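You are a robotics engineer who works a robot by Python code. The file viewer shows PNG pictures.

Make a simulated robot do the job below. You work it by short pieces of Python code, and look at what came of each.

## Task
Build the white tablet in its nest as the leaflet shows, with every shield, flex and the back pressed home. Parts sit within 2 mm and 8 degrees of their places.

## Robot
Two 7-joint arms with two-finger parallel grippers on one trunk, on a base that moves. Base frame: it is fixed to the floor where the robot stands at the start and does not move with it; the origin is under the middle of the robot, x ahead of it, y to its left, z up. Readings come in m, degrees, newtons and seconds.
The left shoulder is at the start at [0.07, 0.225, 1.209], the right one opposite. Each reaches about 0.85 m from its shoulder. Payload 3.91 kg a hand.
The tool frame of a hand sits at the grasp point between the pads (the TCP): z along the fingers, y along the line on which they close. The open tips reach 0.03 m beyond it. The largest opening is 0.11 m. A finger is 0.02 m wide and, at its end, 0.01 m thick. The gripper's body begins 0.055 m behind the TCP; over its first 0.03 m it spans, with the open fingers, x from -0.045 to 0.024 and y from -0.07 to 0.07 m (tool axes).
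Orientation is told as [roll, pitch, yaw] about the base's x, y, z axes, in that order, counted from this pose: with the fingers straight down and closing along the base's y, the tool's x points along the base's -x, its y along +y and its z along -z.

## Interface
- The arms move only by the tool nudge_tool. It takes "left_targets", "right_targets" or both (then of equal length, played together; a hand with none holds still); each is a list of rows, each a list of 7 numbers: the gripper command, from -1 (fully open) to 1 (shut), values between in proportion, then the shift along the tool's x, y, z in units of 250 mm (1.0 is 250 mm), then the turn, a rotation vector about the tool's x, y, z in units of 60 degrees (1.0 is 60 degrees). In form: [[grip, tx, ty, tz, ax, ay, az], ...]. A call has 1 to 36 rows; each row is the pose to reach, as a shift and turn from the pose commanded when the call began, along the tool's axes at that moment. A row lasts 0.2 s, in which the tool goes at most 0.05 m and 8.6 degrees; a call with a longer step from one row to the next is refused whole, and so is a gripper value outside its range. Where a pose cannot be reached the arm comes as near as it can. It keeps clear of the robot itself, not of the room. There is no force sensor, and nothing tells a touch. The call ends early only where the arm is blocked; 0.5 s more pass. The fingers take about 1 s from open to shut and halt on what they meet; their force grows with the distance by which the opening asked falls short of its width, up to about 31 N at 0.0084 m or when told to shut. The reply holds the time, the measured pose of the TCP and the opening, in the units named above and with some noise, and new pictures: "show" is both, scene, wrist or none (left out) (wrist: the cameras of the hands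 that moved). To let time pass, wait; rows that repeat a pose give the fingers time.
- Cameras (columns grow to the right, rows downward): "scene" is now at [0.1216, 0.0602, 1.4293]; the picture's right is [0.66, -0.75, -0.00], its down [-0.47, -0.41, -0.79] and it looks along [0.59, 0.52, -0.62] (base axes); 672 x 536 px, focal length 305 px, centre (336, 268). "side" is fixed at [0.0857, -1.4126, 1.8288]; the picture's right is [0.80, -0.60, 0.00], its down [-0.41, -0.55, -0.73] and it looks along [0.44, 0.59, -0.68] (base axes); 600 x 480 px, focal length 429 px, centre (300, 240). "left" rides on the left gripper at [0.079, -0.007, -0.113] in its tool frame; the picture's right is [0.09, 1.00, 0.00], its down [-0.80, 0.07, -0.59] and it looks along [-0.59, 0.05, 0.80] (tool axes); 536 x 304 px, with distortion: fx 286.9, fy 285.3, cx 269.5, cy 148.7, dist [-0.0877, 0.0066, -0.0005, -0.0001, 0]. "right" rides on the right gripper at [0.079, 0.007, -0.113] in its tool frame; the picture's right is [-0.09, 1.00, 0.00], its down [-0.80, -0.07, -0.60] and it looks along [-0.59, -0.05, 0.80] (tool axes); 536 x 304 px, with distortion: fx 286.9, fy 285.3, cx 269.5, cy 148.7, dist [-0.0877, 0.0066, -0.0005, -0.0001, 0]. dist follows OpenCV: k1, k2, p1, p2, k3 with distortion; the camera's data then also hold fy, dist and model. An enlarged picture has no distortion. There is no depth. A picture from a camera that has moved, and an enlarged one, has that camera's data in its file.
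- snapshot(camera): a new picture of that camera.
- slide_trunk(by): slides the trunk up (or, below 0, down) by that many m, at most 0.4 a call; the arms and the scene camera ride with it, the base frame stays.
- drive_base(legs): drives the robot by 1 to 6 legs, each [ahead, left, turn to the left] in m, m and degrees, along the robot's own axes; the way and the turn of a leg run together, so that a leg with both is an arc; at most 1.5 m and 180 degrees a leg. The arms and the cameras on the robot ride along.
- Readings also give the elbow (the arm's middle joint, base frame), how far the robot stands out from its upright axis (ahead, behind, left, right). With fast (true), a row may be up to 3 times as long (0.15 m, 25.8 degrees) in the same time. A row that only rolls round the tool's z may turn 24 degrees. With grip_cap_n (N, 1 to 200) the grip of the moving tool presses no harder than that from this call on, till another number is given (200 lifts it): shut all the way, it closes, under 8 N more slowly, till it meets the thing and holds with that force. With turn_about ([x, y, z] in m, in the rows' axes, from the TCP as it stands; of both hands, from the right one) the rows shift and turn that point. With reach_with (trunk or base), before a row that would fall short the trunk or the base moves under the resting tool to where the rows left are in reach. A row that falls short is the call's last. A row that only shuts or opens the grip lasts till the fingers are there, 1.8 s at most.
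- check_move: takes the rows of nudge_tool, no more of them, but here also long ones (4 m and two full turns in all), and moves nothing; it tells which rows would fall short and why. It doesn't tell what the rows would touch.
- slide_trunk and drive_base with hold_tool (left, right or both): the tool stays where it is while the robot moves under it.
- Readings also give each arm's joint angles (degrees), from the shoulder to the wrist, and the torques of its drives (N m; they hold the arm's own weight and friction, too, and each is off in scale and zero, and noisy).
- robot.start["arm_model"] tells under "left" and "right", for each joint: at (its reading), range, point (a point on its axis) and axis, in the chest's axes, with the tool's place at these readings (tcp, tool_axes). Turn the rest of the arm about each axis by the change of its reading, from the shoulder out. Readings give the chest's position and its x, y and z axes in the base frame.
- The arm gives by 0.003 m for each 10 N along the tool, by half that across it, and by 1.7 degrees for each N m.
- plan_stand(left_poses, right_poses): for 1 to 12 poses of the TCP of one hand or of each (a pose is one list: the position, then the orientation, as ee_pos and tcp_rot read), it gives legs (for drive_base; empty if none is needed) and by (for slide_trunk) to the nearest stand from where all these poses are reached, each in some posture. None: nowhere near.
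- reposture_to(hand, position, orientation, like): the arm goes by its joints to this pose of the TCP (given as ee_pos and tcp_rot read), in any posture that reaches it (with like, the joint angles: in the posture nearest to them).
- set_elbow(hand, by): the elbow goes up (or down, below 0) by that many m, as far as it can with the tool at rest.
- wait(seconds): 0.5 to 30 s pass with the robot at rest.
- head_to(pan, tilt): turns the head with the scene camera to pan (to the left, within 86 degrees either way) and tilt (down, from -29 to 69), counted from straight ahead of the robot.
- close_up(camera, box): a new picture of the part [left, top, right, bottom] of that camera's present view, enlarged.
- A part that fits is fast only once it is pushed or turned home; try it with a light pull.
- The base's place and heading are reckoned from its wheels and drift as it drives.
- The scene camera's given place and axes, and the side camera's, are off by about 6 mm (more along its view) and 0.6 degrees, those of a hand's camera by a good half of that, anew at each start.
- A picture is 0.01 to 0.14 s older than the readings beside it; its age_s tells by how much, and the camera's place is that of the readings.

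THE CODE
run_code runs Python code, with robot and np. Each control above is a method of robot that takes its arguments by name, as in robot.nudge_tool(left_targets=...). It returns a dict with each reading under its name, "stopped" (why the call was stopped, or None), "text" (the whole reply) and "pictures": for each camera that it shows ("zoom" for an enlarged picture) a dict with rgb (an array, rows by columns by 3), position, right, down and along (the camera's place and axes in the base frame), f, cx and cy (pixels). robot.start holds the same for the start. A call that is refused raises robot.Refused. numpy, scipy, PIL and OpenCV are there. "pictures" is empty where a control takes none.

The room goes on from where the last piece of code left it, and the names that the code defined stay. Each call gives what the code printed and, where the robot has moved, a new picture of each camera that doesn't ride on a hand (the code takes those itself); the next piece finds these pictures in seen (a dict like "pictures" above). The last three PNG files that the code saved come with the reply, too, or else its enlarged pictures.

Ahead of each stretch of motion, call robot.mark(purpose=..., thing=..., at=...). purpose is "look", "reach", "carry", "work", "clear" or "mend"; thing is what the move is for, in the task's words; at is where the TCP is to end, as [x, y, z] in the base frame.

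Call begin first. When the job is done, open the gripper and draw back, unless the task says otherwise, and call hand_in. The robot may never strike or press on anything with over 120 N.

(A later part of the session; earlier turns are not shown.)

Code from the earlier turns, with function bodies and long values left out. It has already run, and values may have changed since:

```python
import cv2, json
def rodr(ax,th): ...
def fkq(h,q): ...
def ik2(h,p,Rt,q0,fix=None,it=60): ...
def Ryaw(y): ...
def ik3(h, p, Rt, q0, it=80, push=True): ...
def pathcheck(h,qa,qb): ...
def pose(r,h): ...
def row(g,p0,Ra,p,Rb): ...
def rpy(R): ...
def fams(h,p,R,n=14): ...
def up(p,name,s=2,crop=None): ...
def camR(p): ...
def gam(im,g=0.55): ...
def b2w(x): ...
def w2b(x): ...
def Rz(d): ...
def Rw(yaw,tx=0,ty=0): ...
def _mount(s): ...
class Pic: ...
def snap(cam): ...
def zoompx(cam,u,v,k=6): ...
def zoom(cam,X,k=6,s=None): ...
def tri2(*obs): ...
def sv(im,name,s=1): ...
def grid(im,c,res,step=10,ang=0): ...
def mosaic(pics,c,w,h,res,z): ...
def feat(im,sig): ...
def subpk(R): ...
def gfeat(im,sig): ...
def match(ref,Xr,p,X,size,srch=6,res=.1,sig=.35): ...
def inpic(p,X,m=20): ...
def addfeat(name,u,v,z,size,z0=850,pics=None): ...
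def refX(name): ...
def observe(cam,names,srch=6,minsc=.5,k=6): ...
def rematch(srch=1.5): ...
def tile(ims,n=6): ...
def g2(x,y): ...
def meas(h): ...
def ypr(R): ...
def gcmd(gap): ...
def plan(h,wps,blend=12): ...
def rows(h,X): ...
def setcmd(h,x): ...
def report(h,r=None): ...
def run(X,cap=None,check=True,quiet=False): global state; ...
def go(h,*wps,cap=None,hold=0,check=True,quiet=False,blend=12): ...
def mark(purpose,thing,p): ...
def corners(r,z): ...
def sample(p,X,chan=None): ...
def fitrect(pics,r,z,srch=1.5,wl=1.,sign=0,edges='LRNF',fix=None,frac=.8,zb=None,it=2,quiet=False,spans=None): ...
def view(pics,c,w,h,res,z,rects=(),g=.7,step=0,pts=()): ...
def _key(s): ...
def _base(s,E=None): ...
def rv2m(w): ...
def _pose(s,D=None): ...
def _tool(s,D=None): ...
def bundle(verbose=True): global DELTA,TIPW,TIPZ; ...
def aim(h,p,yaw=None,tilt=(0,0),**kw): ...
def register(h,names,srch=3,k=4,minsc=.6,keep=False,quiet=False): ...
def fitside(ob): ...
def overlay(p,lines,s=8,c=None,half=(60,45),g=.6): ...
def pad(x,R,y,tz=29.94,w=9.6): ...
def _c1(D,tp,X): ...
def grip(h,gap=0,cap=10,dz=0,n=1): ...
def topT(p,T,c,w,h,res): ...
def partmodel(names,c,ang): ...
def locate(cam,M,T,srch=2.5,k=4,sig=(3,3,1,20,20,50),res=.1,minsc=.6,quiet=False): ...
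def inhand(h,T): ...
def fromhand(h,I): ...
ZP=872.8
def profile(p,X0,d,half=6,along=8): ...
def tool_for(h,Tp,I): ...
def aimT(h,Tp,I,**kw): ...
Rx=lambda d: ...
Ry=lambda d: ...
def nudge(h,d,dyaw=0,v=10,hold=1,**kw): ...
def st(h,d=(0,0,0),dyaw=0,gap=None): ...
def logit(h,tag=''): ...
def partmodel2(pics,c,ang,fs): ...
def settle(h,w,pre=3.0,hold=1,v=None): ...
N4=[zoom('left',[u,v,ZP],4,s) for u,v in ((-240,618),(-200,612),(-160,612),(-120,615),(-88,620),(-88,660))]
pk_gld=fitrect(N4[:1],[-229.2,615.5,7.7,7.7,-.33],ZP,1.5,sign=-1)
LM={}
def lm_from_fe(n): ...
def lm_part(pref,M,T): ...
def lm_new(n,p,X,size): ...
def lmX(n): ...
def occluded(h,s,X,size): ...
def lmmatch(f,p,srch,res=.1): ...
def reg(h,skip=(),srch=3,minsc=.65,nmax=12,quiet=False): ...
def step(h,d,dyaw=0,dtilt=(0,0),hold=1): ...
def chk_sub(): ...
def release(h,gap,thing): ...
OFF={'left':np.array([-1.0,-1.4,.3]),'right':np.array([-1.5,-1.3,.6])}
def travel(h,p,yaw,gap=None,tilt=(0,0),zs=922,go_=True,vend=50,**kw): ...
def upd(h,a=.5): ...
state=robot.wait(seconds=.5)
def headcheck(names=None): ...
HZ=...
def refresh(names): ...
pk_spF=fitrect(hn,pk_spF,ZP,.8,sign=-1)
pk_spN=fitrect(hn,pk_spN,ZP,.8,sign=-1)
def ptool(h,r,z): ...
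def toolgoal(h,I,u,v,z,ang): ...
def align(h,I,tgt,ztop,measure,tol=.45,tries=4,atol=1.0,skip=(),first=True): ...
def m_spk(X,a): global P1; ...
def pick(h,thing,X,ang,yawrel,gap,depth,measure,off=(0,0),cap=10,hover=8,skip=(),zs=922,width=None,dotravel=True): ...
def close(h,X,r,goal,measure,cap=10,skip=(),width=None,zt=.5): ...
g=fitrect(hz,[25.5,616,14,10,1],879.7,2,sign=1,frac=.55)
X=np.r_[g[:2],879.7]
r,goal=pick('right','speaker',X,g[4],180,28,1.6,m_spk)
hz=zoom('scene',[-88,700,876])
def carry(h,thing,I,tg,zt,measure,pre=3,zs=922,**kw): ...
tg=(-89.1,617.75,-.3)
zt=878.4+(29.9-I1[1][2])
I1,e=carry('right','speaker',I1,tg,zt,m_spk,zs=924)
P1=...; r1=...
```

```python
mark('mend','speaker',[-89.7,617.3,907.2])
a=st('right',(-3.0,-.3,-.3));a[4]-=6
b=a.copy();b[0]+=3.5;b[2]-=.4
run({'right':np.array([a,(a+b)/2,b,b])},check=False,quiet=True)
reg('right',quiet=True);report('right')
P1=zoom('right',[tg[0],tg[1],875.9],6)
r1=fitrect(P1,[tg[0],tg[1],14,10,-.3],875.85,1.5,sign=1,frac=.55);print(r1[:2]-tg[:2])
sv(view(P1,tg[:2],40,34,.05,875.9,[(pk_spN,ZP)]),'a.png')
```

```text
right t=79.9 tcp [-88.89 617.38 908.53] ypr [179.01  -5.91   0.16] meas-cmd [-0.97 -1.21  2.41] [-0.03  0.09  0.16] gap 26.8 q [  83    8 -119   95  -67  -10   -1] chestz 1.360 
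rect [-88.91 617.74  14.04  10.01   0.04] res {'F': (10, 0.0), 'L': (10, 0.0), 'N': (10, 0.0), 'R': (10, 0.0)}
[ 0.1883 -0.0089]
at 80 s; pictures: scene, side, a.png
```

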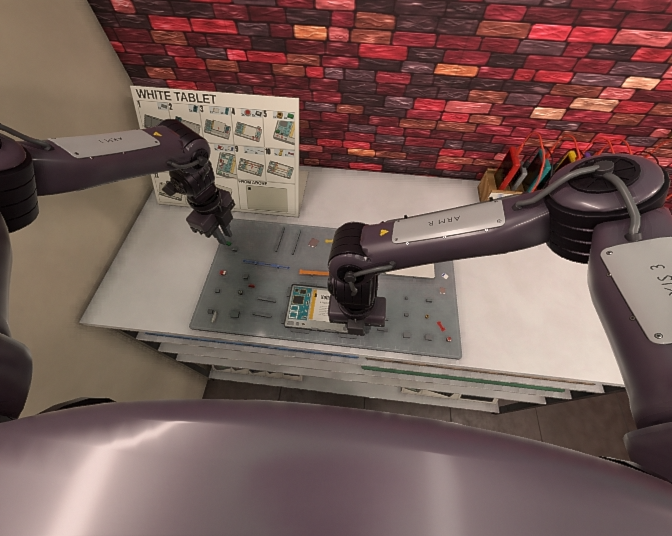

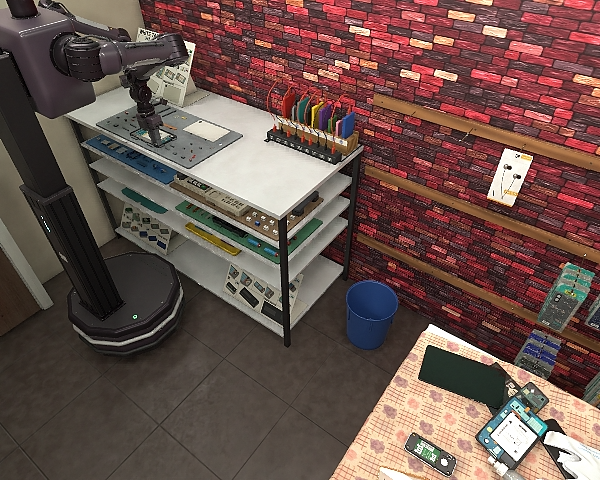

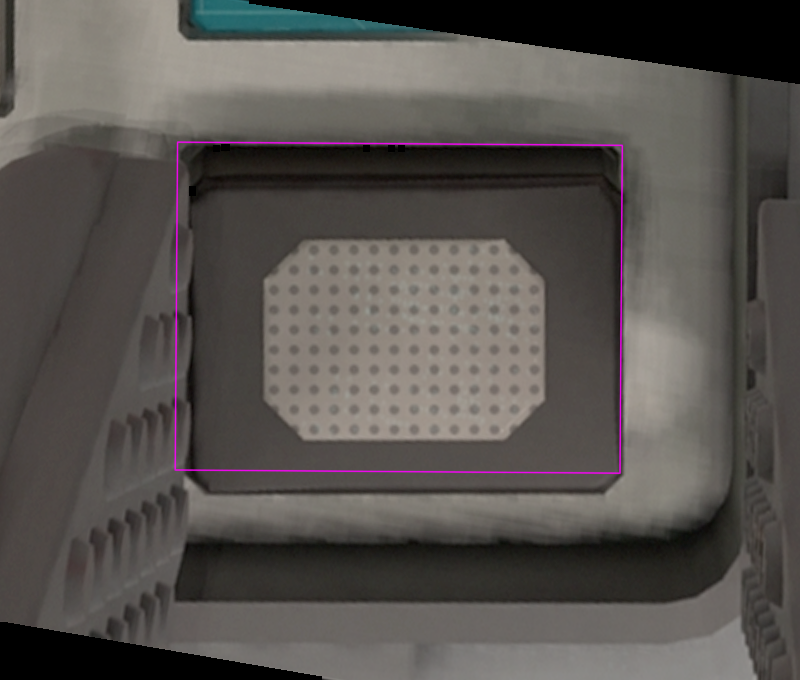

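```python
lm_new('spk2',P1,[-88.9,617.75,875.8],(17,13));LM.pop('nrR2')
def fitcircle(p,X,rad,srch=1.2,wl=1.,sign=0):
    c=np.array(X[:2],float)
    for it in range(2):
        th=np.linspace(0,2*np.pi,36,endpoint=False);nr=np.stack([np.cos(th),np.sin(th),0*th],1);d=np.arange(-srch,srch,.04)
        v,ok=sample(p,np.r_[c,X[2]]+(rad+d)[None,:,None]*nr[:,None,:]);g=cv2.GaussianBlur(np.gradient(v,axis=1).astype(np.float32),(9,1),2)
        G=-sign*g[...,0] if sign else np.sqrt((wl*g[...,0])**2+g[...,1]**2+g[...,2]**2);b=d[G.argmax(1)];A=np.c_[nr[:,:2],np.ones(36)];w=np.ones(36)
        for _ in range(10): x=np.linalg.lstsq(A*w[:,None],b*w,rcond=None)[0];w=1/np.sqrt(1+((b-A@x)/.08)**2)
        c=c+x[:2];rad+=x[2];srch=.6
    return c,rad,np.median(np.abs(b-A@x))
def m_mot(X,a):
    global P1
    P1=zoom('right',X,6);c,rad,e=fitcircle(P1,X,3.8,wl=0);return np.r_[c,rad,e,a]
hz=zoom('scene',[120,614,878]);c,rad,e=fitcircle(hz,[120.2,614.8,878.3],3.8,2,wl=0);print(c,rad,e)
c2=fitcircle(N4[3],[-117.3,615.7,ZP],5.3,1,sign=-1);c3=fitcircle(HZ['nest'],[-117.3,615.7,ZP],5.3,1,sign=-1);print(c2,c3)
X=np.r_[c,878.3]
r,goal=pick('right','vibration motor',X,0,180,18,1.5,m_mot,off=(0,3))
print(tri2((hz,*hz.proj(X)[0]),(P1,*P1.proj(np.r_[r[:2],878.3])[0])))
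sv(view(P1,X[:2],30,30,.05,878.3),'a.png')
```

```text
[119.9892 615.4604] 3.6658107406713625 0.05826483191496768
(array([-117.1927,  615.811 ]), np.float64(5.294131588937334), np.float64(0.020935506704658425)) (array([-117.1191,  615.8685]), np.float64(5.336771413077569), np.float64(0.03871526605737095))
reg [ 0.31  2.23  0.64 -0.14  0.62  1.75] sd [0.08 0.14 0.27] {'rflex': 0.04, 'tk40': 0.04, 'tick2': 0.07, 'tk-60': 0.04}
right t=82.2 tcp [120.81 619.12 916.82] ypr [179.97  -0.09  -0.15] meas-cmd [-0.49 -0.48  1.68] [-0.03 -0.09 -0.15] gap 19.8 q [  86   53 -123  112  -57  -16  -34] chestz 1.360 
part [120.13 615.78   3.69   0.01   0.  ]
Traceback (most recent call last):
  File "code93", line 18, in <module>
    r,goal=pick('right','vibration motor',X,0,180,18,1.5,m_mot,off=(0,3))
           ~~~~^^^^^^^^^^^^^^^^^^^^^^^^^^^^^^^^^^^^^^^^^^^^^^^^^^^^^^^^^^
  File "code90", line 10, in pick
    assert np.linalg.norm(r[:2]-X[:2])<2 and abs(state[h+'_finger_gap']*1000-gap)<1.5
           ^^^^^^^^^^^^^^^^^^^^^^^^^^^^^^^^^^^^^^^^^^^^^^^^^^^^^^^^^^^^^^^^^^^^^^^^^^
AssertionError
at 82 s; pictures: scene, side, 1260_zoom.png, 1261_zoom.png, 1265_zoom.png
```

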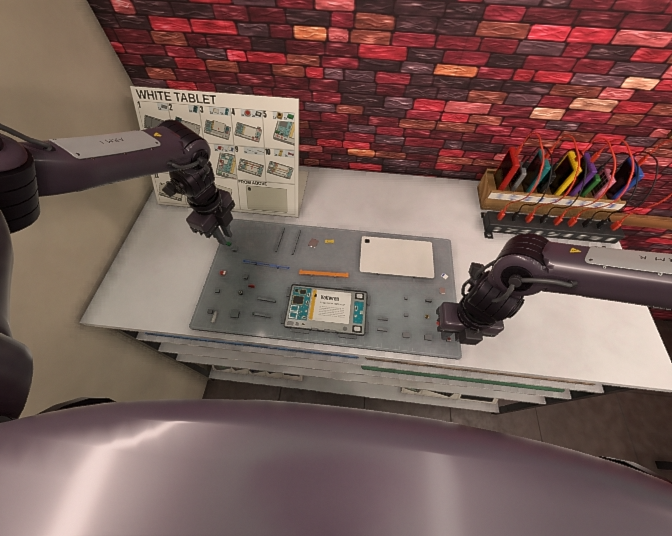

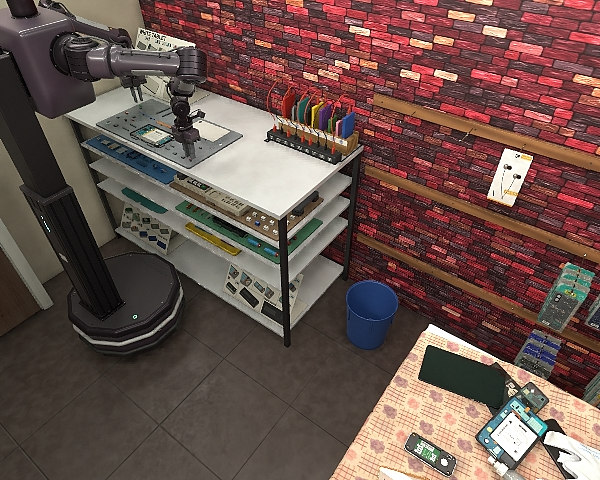

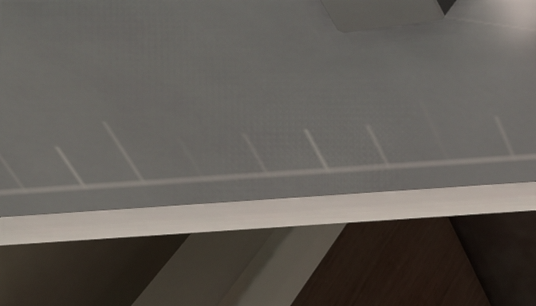

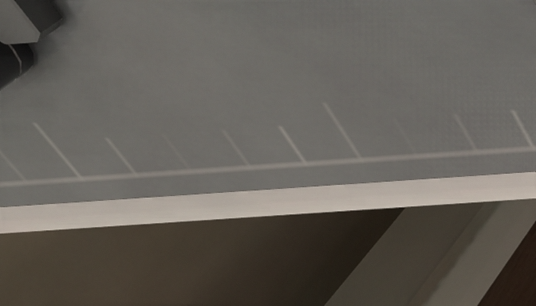

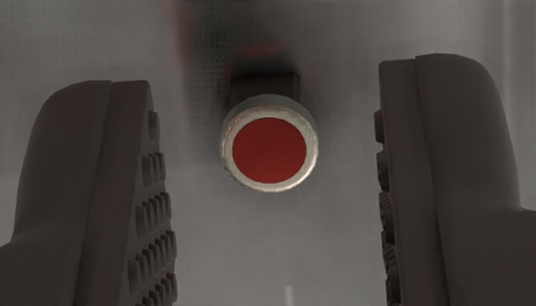

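```python
HZ['nest2']=zoom('scene',[-165,660,873]);HZ['back']=zoom('scene',[0,825,876])
import inspect
def pick(h,thing,X,ang,yawrel,gap,depth,measure,off=(0,0),cap=10,hover=8,skip=(),zs=922,dotravel=True,descend=True):
    pg=X[:2]+Rz(ang)[:2,:2]@off
    if dotravel:
        mark('reach',thing,[pg[0],pg[1],X[2]+30-depth])
        travel(h,[pg[0],pg[1],X[2]+30+hover],ang+yawrel,gap,zs=zs,quiet=True)
    reg(h,skip=skip);upd(h);report(h)
    r=measure(np.array(X,float),ang);print('part',np.round(r,2))
    assert np.linalg.norm(r[:2]-X[:2])<2 and -1.5<state[h+'_finger_gap']*1000-gap<2.5
    pg=r[:2]+Rz(r[-1])[:2,:2]@off;goal=np.r_[pg,X[2]+29.9-depth]
    if descend:
        w=aim(h,goal,r[-1]+yawrel,gap=gap);w['p']=goal-OFF[h]
        settle(h,w,pre=4,hold=0)
        reg(h,skip=skip,quiet=True);upd(h);x,_=report(h);print('goal',goal.round(2))
    return r,goal
X=np.array([120.05,615.55,878.1])
r,goal=pick('right','vibration motor',X,0,180,18,1.5,m_mot,off=(0,3),dotravel=False)
I1=close('right',X,r,goal,m_mot,width=10)
sv(view(P1,X[:2],30,30,.05,878.1),'a.png');sv(HZ['nest2'],'b.png',2)
```

```text
reg [ 0.32  2.23  0.64 -0.14  0.64  1.75] sd [0.08 0.14 0.27] {'rflex': 0.04, 'tk40': 0.05, 'tick2': 0.07, 'tk-60': 0.04}
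right t=82.2 tcp [120.81 619.13 916.82] ypr [179.97  -0.09  -0.15] meas-cmd [-0.48 -0.48  1.68] [-0.03 -0.09 -0.15] gap 19.8 q [  86   53 -123  112  -57  -16  -34] chestz 1.360 
part [120.14 615.7    3.7    0.     0.  ]
right t=83.4 tcp [120.18 618.63 905.85] ypr [180.02   0.09   0.03] meas-cmd [-0.65 -0.71  0.91] [-0.01  0.01 -0.12] gap 19.8 q [  84   52 -123  111  -55  -16  -35] chestz 1.360 
goal [120.14 618.7  906.5 ]
right t=84.8 tcp [120.33 616.74 904.84] ypr [179.97   0.15  -0.23] meas-cmd [-0.5  -2.6  -0.11] [-0.06  0.06 -0.38] gap 9.0 q [  84   52 -123  111  -55  -16  -35] chestz 1.360 
right t=84.8 tcp [120.29 618.67 905.79] ypr [179.99   0.18  -0.24] meas-cmd [-0.54 -0.67  0.84] [-0.03  0.1  -0.39] gap 9.0 q [  84   52 -123  111  -55  -16  -35] chestz 1.360 
part [120.05 615.11   3.71   0.02   0.  ] in hand [-3.44 -0.15 27.7 ] tips below top 2.2
at 85 s; pictures: scene, side, a.png, b.png
```

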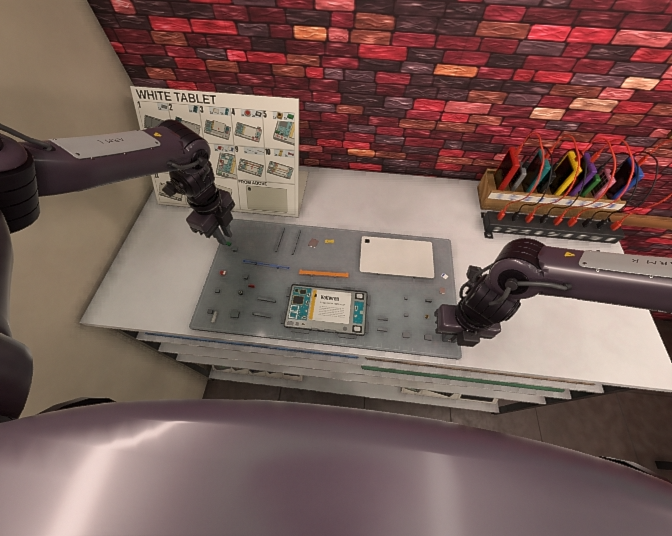

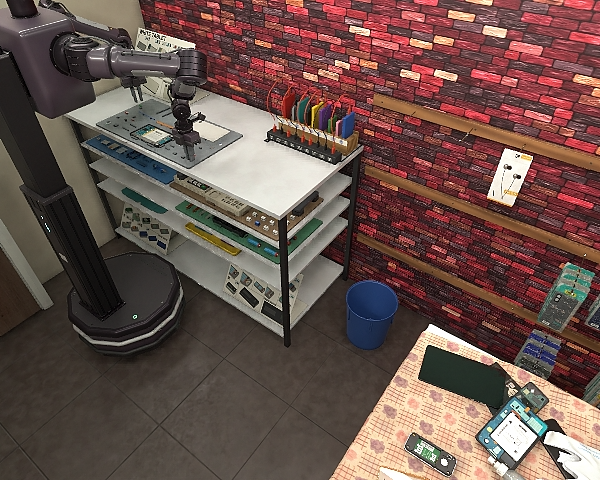

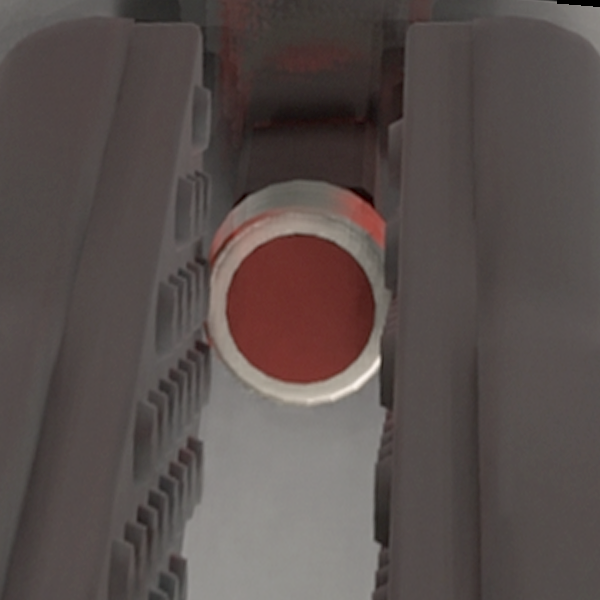

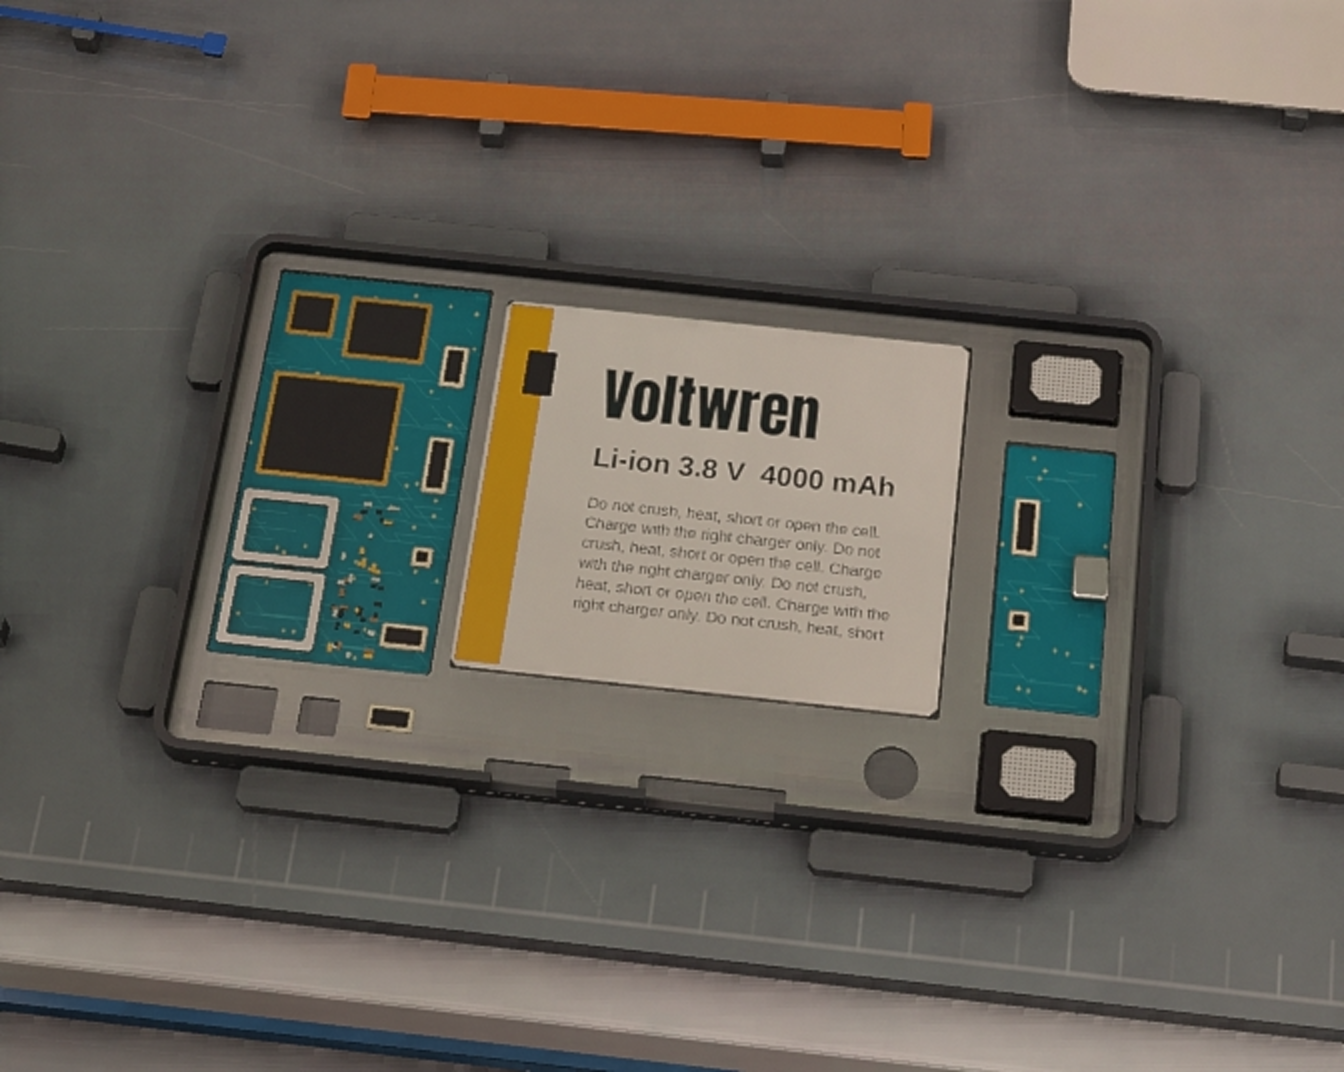

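```python
tg=(-117.15,615.85,0);zt=875.7+(29.9-I1[1][2])
I1,e=carry('right','vibration motor',I1,tg,zt,m_mot,skip=('nround',),zs=922)
T=fromhand('right',I1);print(fitcircle(P1,T[1],3.7,wl=0))
hz=zoom('scene',T[1]);sv(np.hstack([view(P1,tg[:2],30,30,.05,T[1][2],pts=[np.r_[tg[:2],T[1][2]]]),view(hz,tg[:2],30,30,.05,T[1][2],pts=[np.r_[tg[:2],T[1][2]]])]),'a.png')
```

```text
0 err [-1.35 -0.47  3.89] ang -0.04 off [-1.97 -1.19  1.94] inhand [-3.44 -0.14 27.7 ]
1 err [-0.66 -0.14  0.12] ang -0.1 off [-1.9  -1.09  1.61] inhand [-3.44 -0.14 27.7 ]
2 err [ 0.3  -0.99  1.53] ang -0.04 off [-1.25 -2.03  1.87] inhand [-3.43 -0.14 27.7 ]
3 err [ 0.47  0.41 -0.12] ang -0.08 off [-0.92 -1.15  1.59] inhand [-3.44 -0.14 27.7 ]
4 err [ 0.44  0.19 -0.03] ang -0.05 off [-0.7  -1.21  0.53] inhand [-3.44 -0.14 27.7 ]
(array([-116.7094,  616.0347]), np.float64(3.7228765860984816), np.float64(0.004468903704479147))
at 89 s; pictures: scene, side, a.png
```

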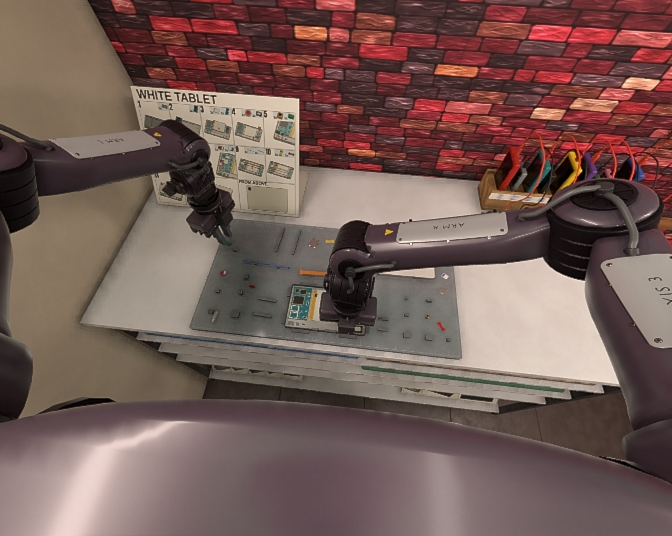

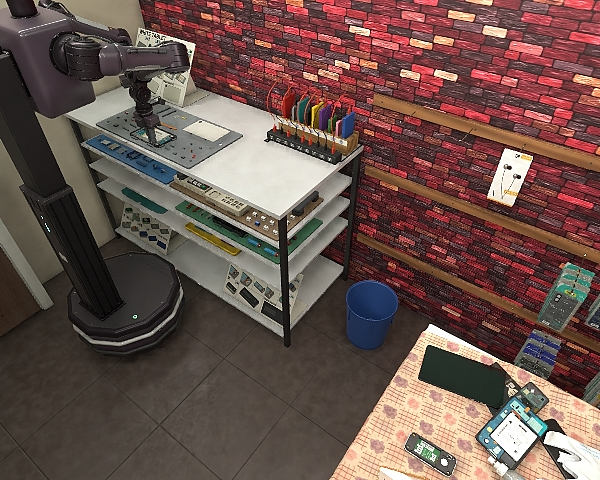

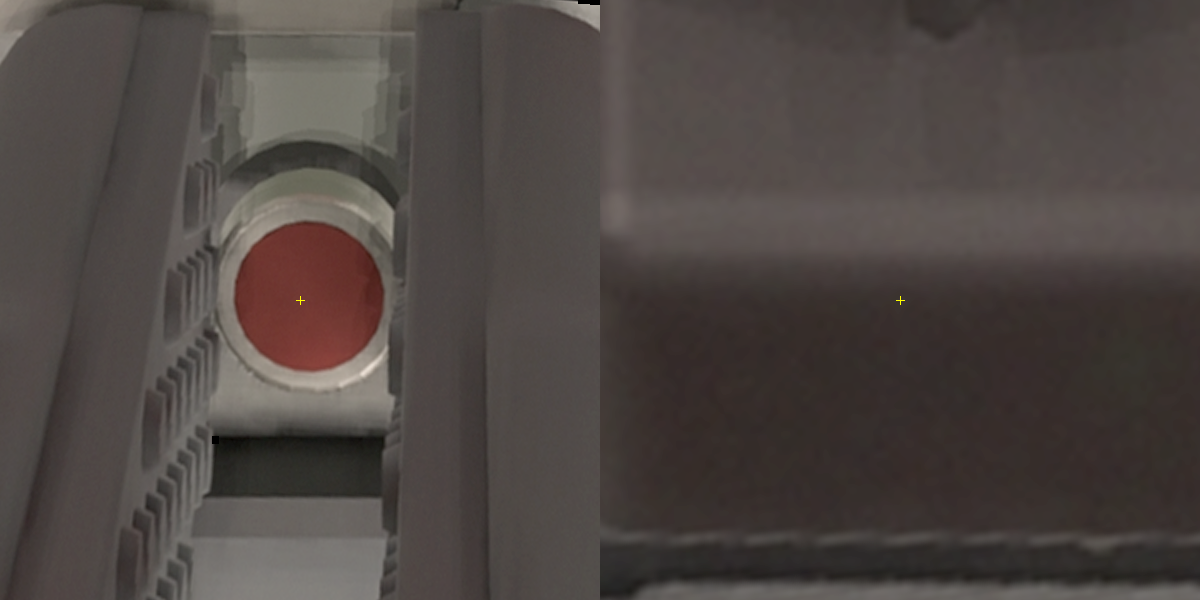

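```python
x0=meas('right')[0]
release('right',13.6,'vibration motor')
reg('right',quiet=True,skip=('nround',));report('right');print('hand shift',meas('right')[0]-x0);upd('right')
P1=zoom('right',[tg[0],tg[1],874.3],6);print(fitcircle(P1,[tg[0],tg[1],874.3],3.7,1.8,wl=0))
sv(view(P1,tg[:2],30,30,.04,874.3,pts=[np.r_[tg[:2],874.3]]),'a.png')
```

```text
right t=90.2 tcp [-117.37  619.63  905.85] ypr [179.96   0.18  -0.2 ] meas-cmd [-1.63 -1.12  0.83] [-0.04  0.18 -0.2 ] gap 13.9 q [  78   10 -113   94  -66  -14   -7] chestz 1.360 
hand shift [-0.9238  0.0954  0.2948]
(array([-117.1847,  615.8023]), np.float64(3.6903138517661356), np.float64(0.002869684055486958))
at 90 s; pictures: scene, side, a.png
```

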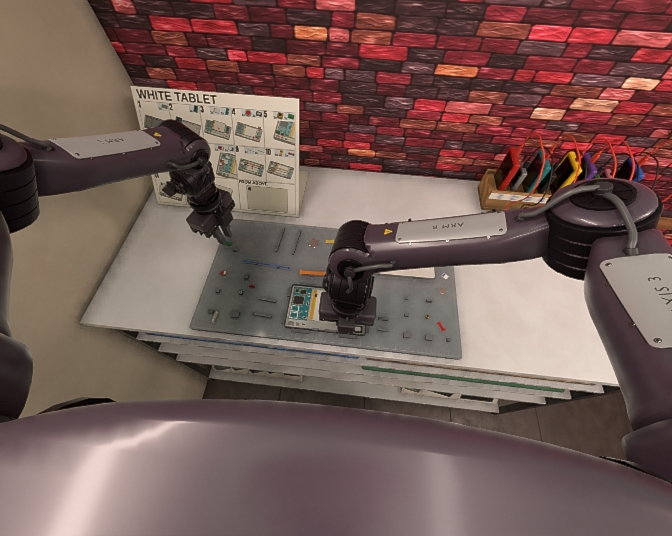

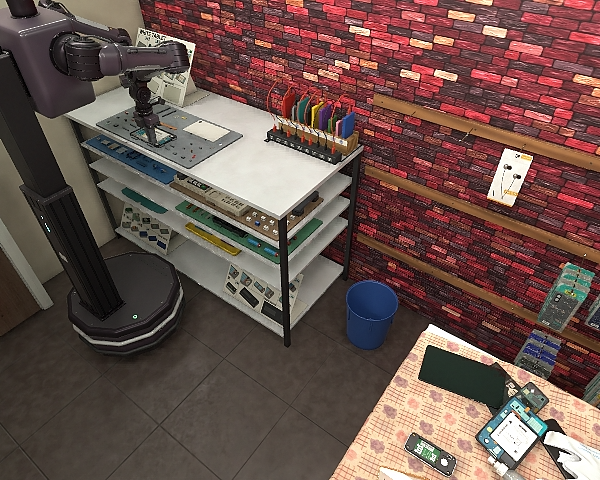

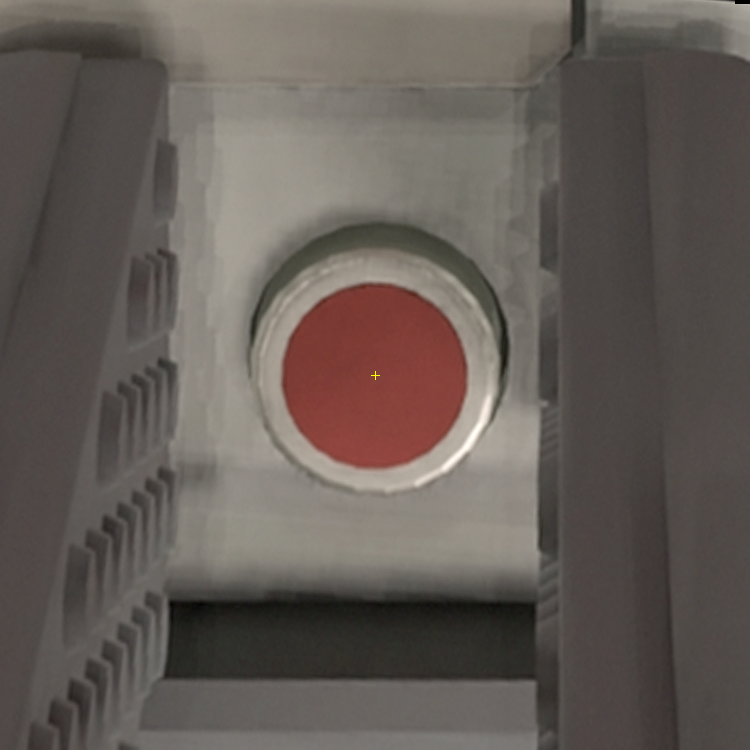

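```python
LM.pop('nround');lm_new('mot',P1,[-117.18,615.8,874.3],9.)
def m_gold(X,a):
    global P1
    P1=zoom('right',X,6);return fitrect(P1,[X[0],X[1],4,4,a],X[2],.9,sign=-1,frac=.6,quiet=True)
hz=zoom('scene',[73,666,878.6]);g=fitrect(hz,[73.15,665.8,4,4,0],878.7,1,sign=-1,frac=.6)
sv(view(hz,g[:2],20,20,.04,878.7,[g]),'b.png')
X=np.r_[g[:2],878.7]
Xt=plan('right',[dict(p=[-229,619,904])]);print(robot.check_move(right_targets=rows('right',Xt))['text'])
r,goal=pick('right','gold sensor',X,0,180,15,1.3,m_gold,off=(0,3),skip=('gold',),descend=False)
print(tri2((hz,*hz.proj(X)[0]),(P1,*P1.proj(np.r_[r[:2],X[2]])[0])))
sv(view(P1,X[:2],20,20,.03,X[2],[r,np.r_[r[:2],7,7,r[4]]]),'a.png')
```

```text
rect [ 73.3  666.07   3.9    3.95  -3.47] res {'F': (10, 0.08), 'L': (10, 0.0), 'N': (10, 0.11), 'R': (10, 0.0)}
every row is in reach
reg [-0.07  0.49  2.41  0.36  0.43 -0.07] sd [0.29 0.21 0.34] {'subf3': 0.14, 'subf0': 0.03, 'subf1': 0.12, 'spk2': 0.03}
right t=92.3 tcp [ 74.48 668.78 917.11] ypr [179.99  -0.33  -0.23] meas-cmd [-0.1  -1.48  1.37] [-0.01 -0.33 -0.23] gap 14.6 q [  84   41 -118  102  -60  -11  -31] chestz 1.360 
part [ 73.29 665.26   4.01   4.03  -4.77]
(array([ 73.2071, 665.7188, 879.4498]), array([0.1267, 0.1267]))
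at 92 s; pictures: scene, side, b.png, a.png
```

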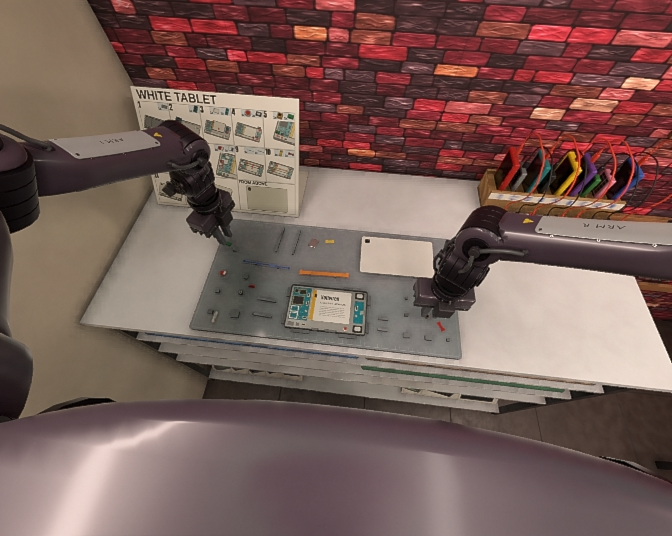

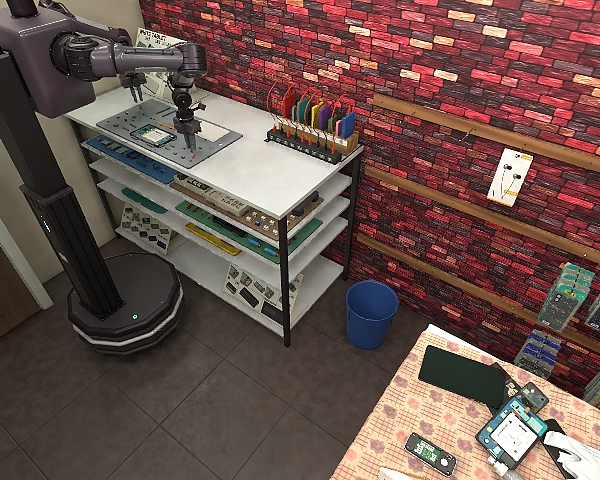

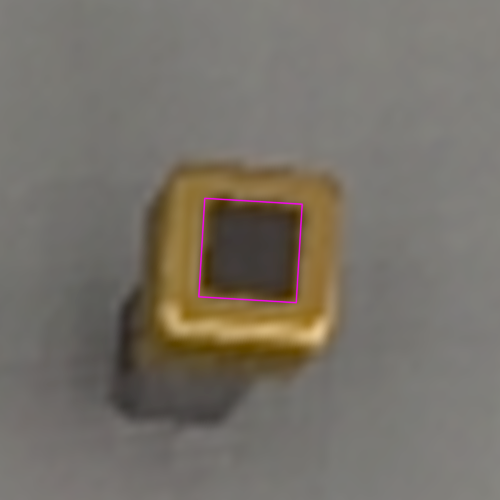

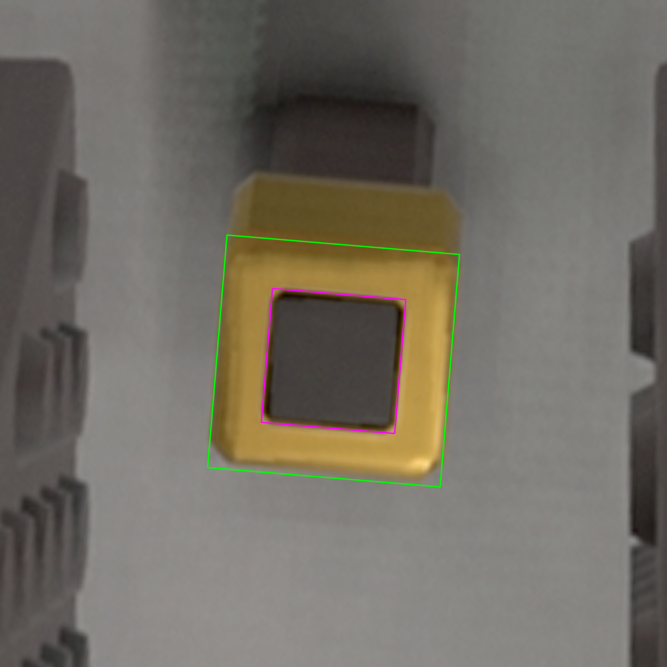

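```python
ZS=875.1
def lm_top(n,p,r,z,**kw):
    r=fitrect(p,r,z,1.2,frac=.7,quiet=True,**kw);lm_new(n,p,[r[0],r[1],z],(r[2]+1.6,r[3]+1.6));return r
for n,r_ in {'blkA':(25,665.7,9.6,6.8,0),'blkB':(75,616,15.5,11,0)}.items(): print(lm_top(n,HZ['R'],r_,ZS))
lm_new('gold',hz,[73.25,665.88,879.1],5.6)
X=np.array([73.25,665.88,879.1])
r,goal=pick('right','gold sensor',X,-4.7,180,15,1.3,m_gold,off=(0,3),dotravel=False)
LM.pop('gold')
I1=close('right',X,r,goal,m_gold,width=7)
sv(view(P1,X[:2],20,26,.04,X[2]),'a.png')
```

```text
[ 25.1827 665.7555   9.888    6.2681   6.1802]
[ 74.8327 615.5684  15.7382  11.2925  -1.3291]
reg [-0.06  0.46  1.48  0.07  5.02  0.28] sd [0.11 0.22 0.42] {'gold': 0.02, 'subf3': 0.12, 'subf0': 0.03, 'subf1': 0.1, 'spk2': 0.05}
right t=92.3 tcp [ 74.49 668.75 916.18] ypr [180.02  -0.07  -0.24] meas-cmd [-0.09 -1.51  0.44] [ 0.02 -0.07 -0.24] gap 14.6 q [  84   41 -118  102  -60  -11  -31] chestz 1.360 
part [ 73.21 665.91   4.     4.03  -5.11]
right t=93.9 tcp [ 73.24 669.5  907.71] ypr [174.91   0.47  -0.09] meas-cmd [-0.63 -0.82  0.81] [ 0.04  0.4  -0.33] gap 14.6 q [  83   41 -118  101  -59  -12  -27] chestz 1.360 
goal [ 73.48 668.9  907.7 ]
right t=95.1 tcp [ 71.28 669.17 907.7 ] ypr [174.96   0.26   0.03] meas-cmd [-2.59 -1.15  0.8 ] [ 0.09  0.19 -0.22] gap 6.3 q [  83   41 -118  101  -59  -12  -27] chestz 1.360 
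right t=95.1 tcp [ 72.62 670.32 907.96] ypr [174.97   0.5   -0.01] meas-cmd [-1.25 -0.    1.06] [ 0.09  0.43 -0.25] gap 6.3 q [  83   41 -118  101  -59  -12  -27] chestz 1.360 
part [ 73.28 666.18   3.56   4.02   0.88] in hand [-4.06  1.27 28.85] tips below top 1.05
at 95 s; pictures: scene, side, a.png
```

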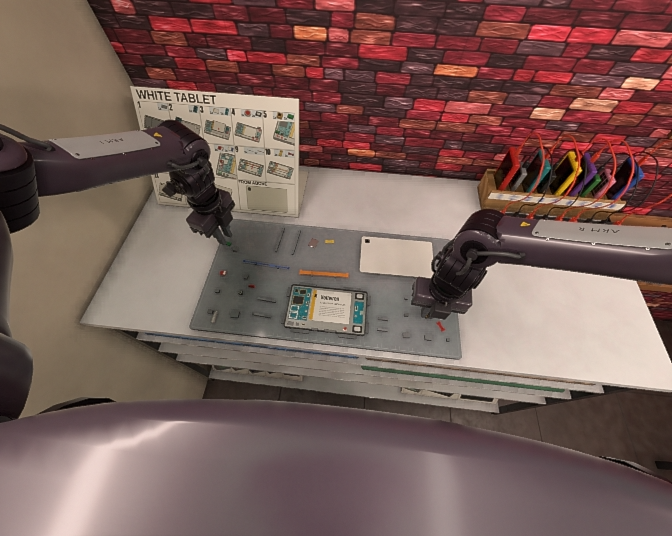

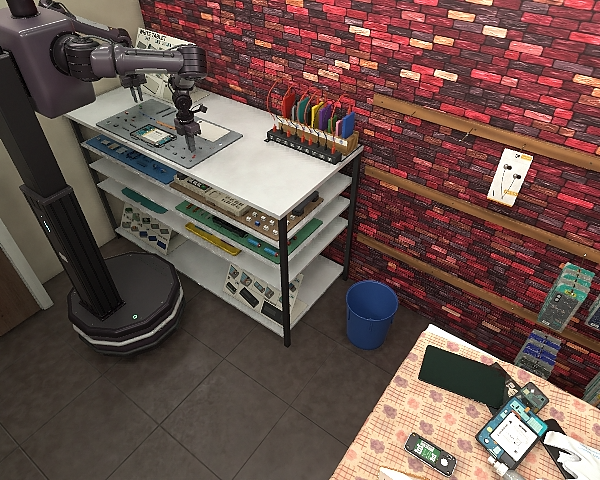

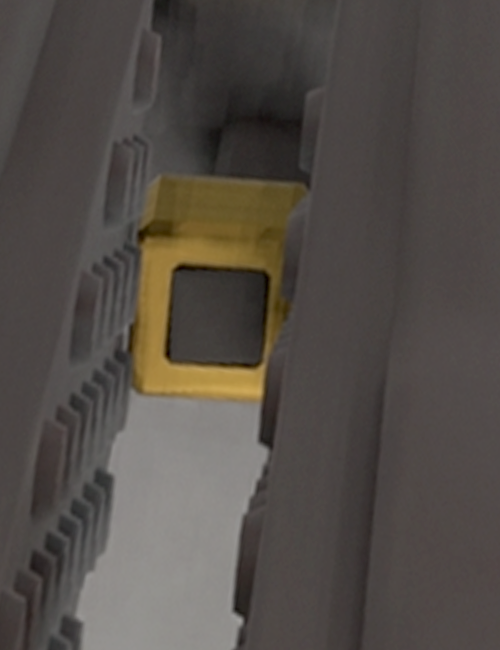

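```python
x,R=meas('right');Xg=x+R@[-4.0,0,28.85]
r=m_gold(Xg,-4.);print(r);I1=inhand('right',(Rz(r[4]),np.r_[r[:2],879.1]));print(I1[1])
tg=(pk_gld[0],pk_gld[1],-.3);zt=874.1+(29.9-I1[1][2]);print(tg,zt)
x,y=toolgoal('right',I1,tg[0],tg[1],zt,tg[2]);mark('carry','gold sensor',x)
travel('right',x+[0,0,4.5],y[0],zs=922,vend=40,quiet=True)
I1,e=align('right',I1,tg,zt,m_gold,tries=0,skip=('nsq',))
reg('right',skip=('nsq',));report('right')
sv(view(P1,tg[:2],20,30,.04,fromhand('right',I1)[1][2],[(pk_gld,ZP)]),'a.png');sv(snap('right'),'b.png',2)
```

```text
[ 71.9509 666.2812   4.0036   4.051   -4.3802]
[-4.0777 -0.0567 28.8619]
(np.float64(-229.22233466028644), np.float64(615.2467397143803), -0.3) 875.1381003598015
0 err [-0.29 -1.37  5.14] ang -0.32 off [-1.34 -1.88  1.57] inhand [-4.08 -0.06 28.86]
reg [-0.42  0.58  0.4   0.85  1.54 -0.96] sd [0.05 0.05 0.05] {'mconn4': 0.11, 'mslots': 0.05, 'batf2': 0.05, 'tk-300': 0.02, 'tk-155': 0.06, 'batf3': 0.09, 'mot': 0.22, 'tk-110': 0.06, 'tk-350': 0.01, 'spk2': 0.17, 'tk-400': 0.03}
right t=98.6 tcp [-229.3   618.01  909.13] ypr [179.04   0.17  -0.11] meas-cmd [-1.34 -1.88  1.56] [-0.01  0.17 -0.11] gap 6.3 q [  75  -10 -110   74  -69  -10   -4] chestz 1.361
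at 99 s; pictures: scene, side, a.png, b.png
```

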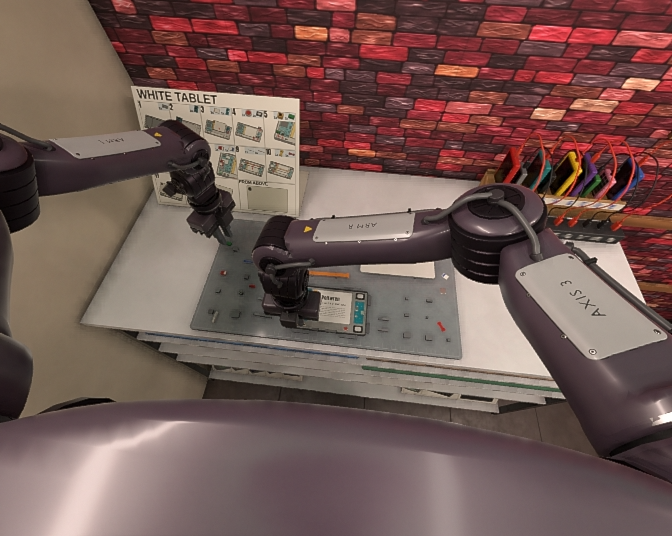

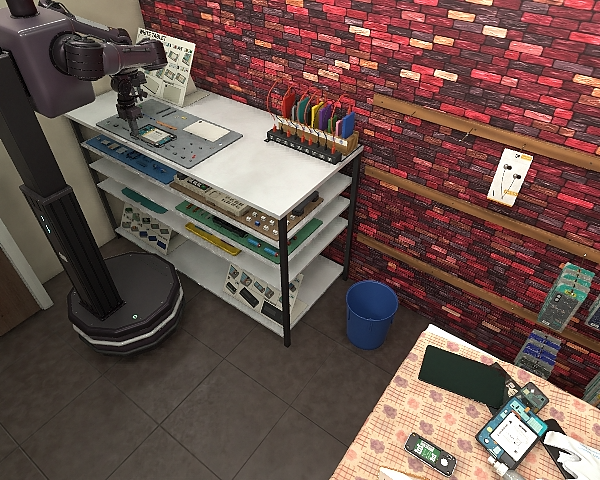

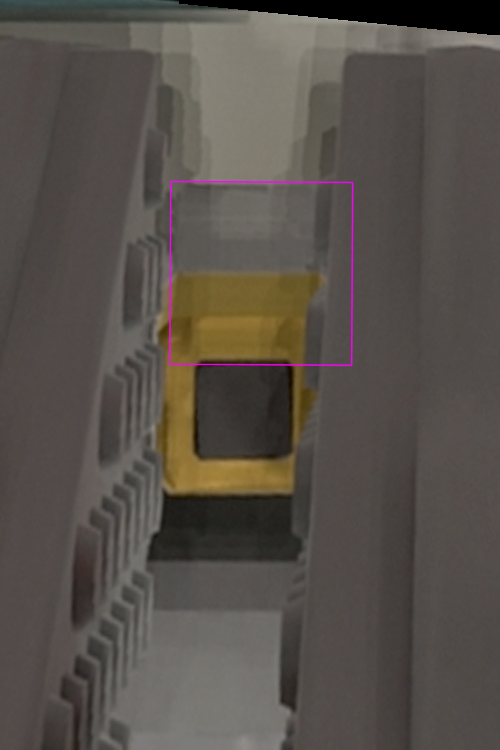

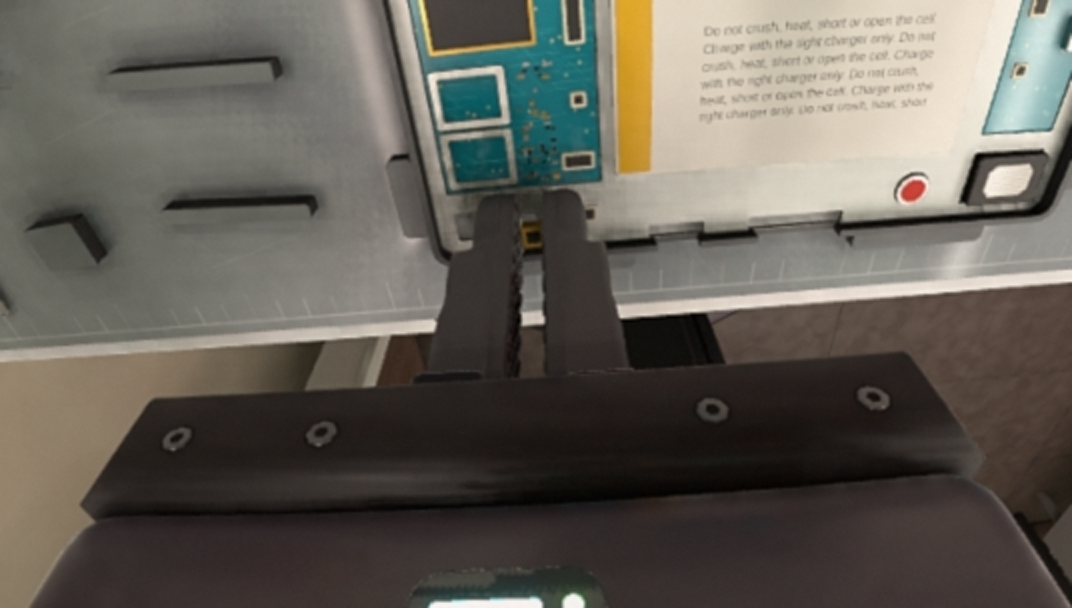

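```python
s=snap('right');KS=[zoom('right',[u,607,875],6,s) for u in (-187,-165,-145)]
I1,e=align('right',I1,tg,876.9,m_gold,tries=3,tol=.55,skip=('nsq',))
x0=meas('right')[0]
release('right',11,'gold sensor')
reg('right',quiet=True,skip=('nsq',));report('right');print('hand shift',meas('right')[0]-x0);upd('right')
r=m_gold(np.r_[tg[:2],875.3],-.3);print(r,r[:2]-tg[:2])
sv(view(P1,tg[:2],20,20,.04,875.3,[(pk_gld,ZP)]),'a.png')
sv(np.vstack([gam(p.rgb,.7) for p in KS[::2]]),'b.png',2)
```

```text
0 err [-0.3  -1.37  3.38] ang -0.22 off [-1.34 -1.87  1.57] inhand [-4.08 -0.06 28.86]
1 err [ 0.44 -0.92  0.01] ang 0.16 off [-0.95 -2.4   1.41] inhand [-4.08 -0.06 28.86]
2 err [ 0.42  0.51 -0.01] ang -0.2 off [-0.85 -1.4   0.24] inhand [-4.09 -0.06 28.86]
right t=100.5 tcp [-229.31  619.31  906.17] ypr [179.06   0.11  -0.19] meas-cmd [-1.56 -1.99  0.66] [ 0.02  0.11 -0.19] gap 11.0 q [  75  -10 -111   73  -69  -10   -4] chestz 1.361 
hand shift [-0.7156 -0.5855  0.421 ]
[-228.8493  614.8594    4.0082    3.2037   -0.0692] [ 0.373  -0.3873]
at 101 s; pictures: scene, side, a.png, b.png
```

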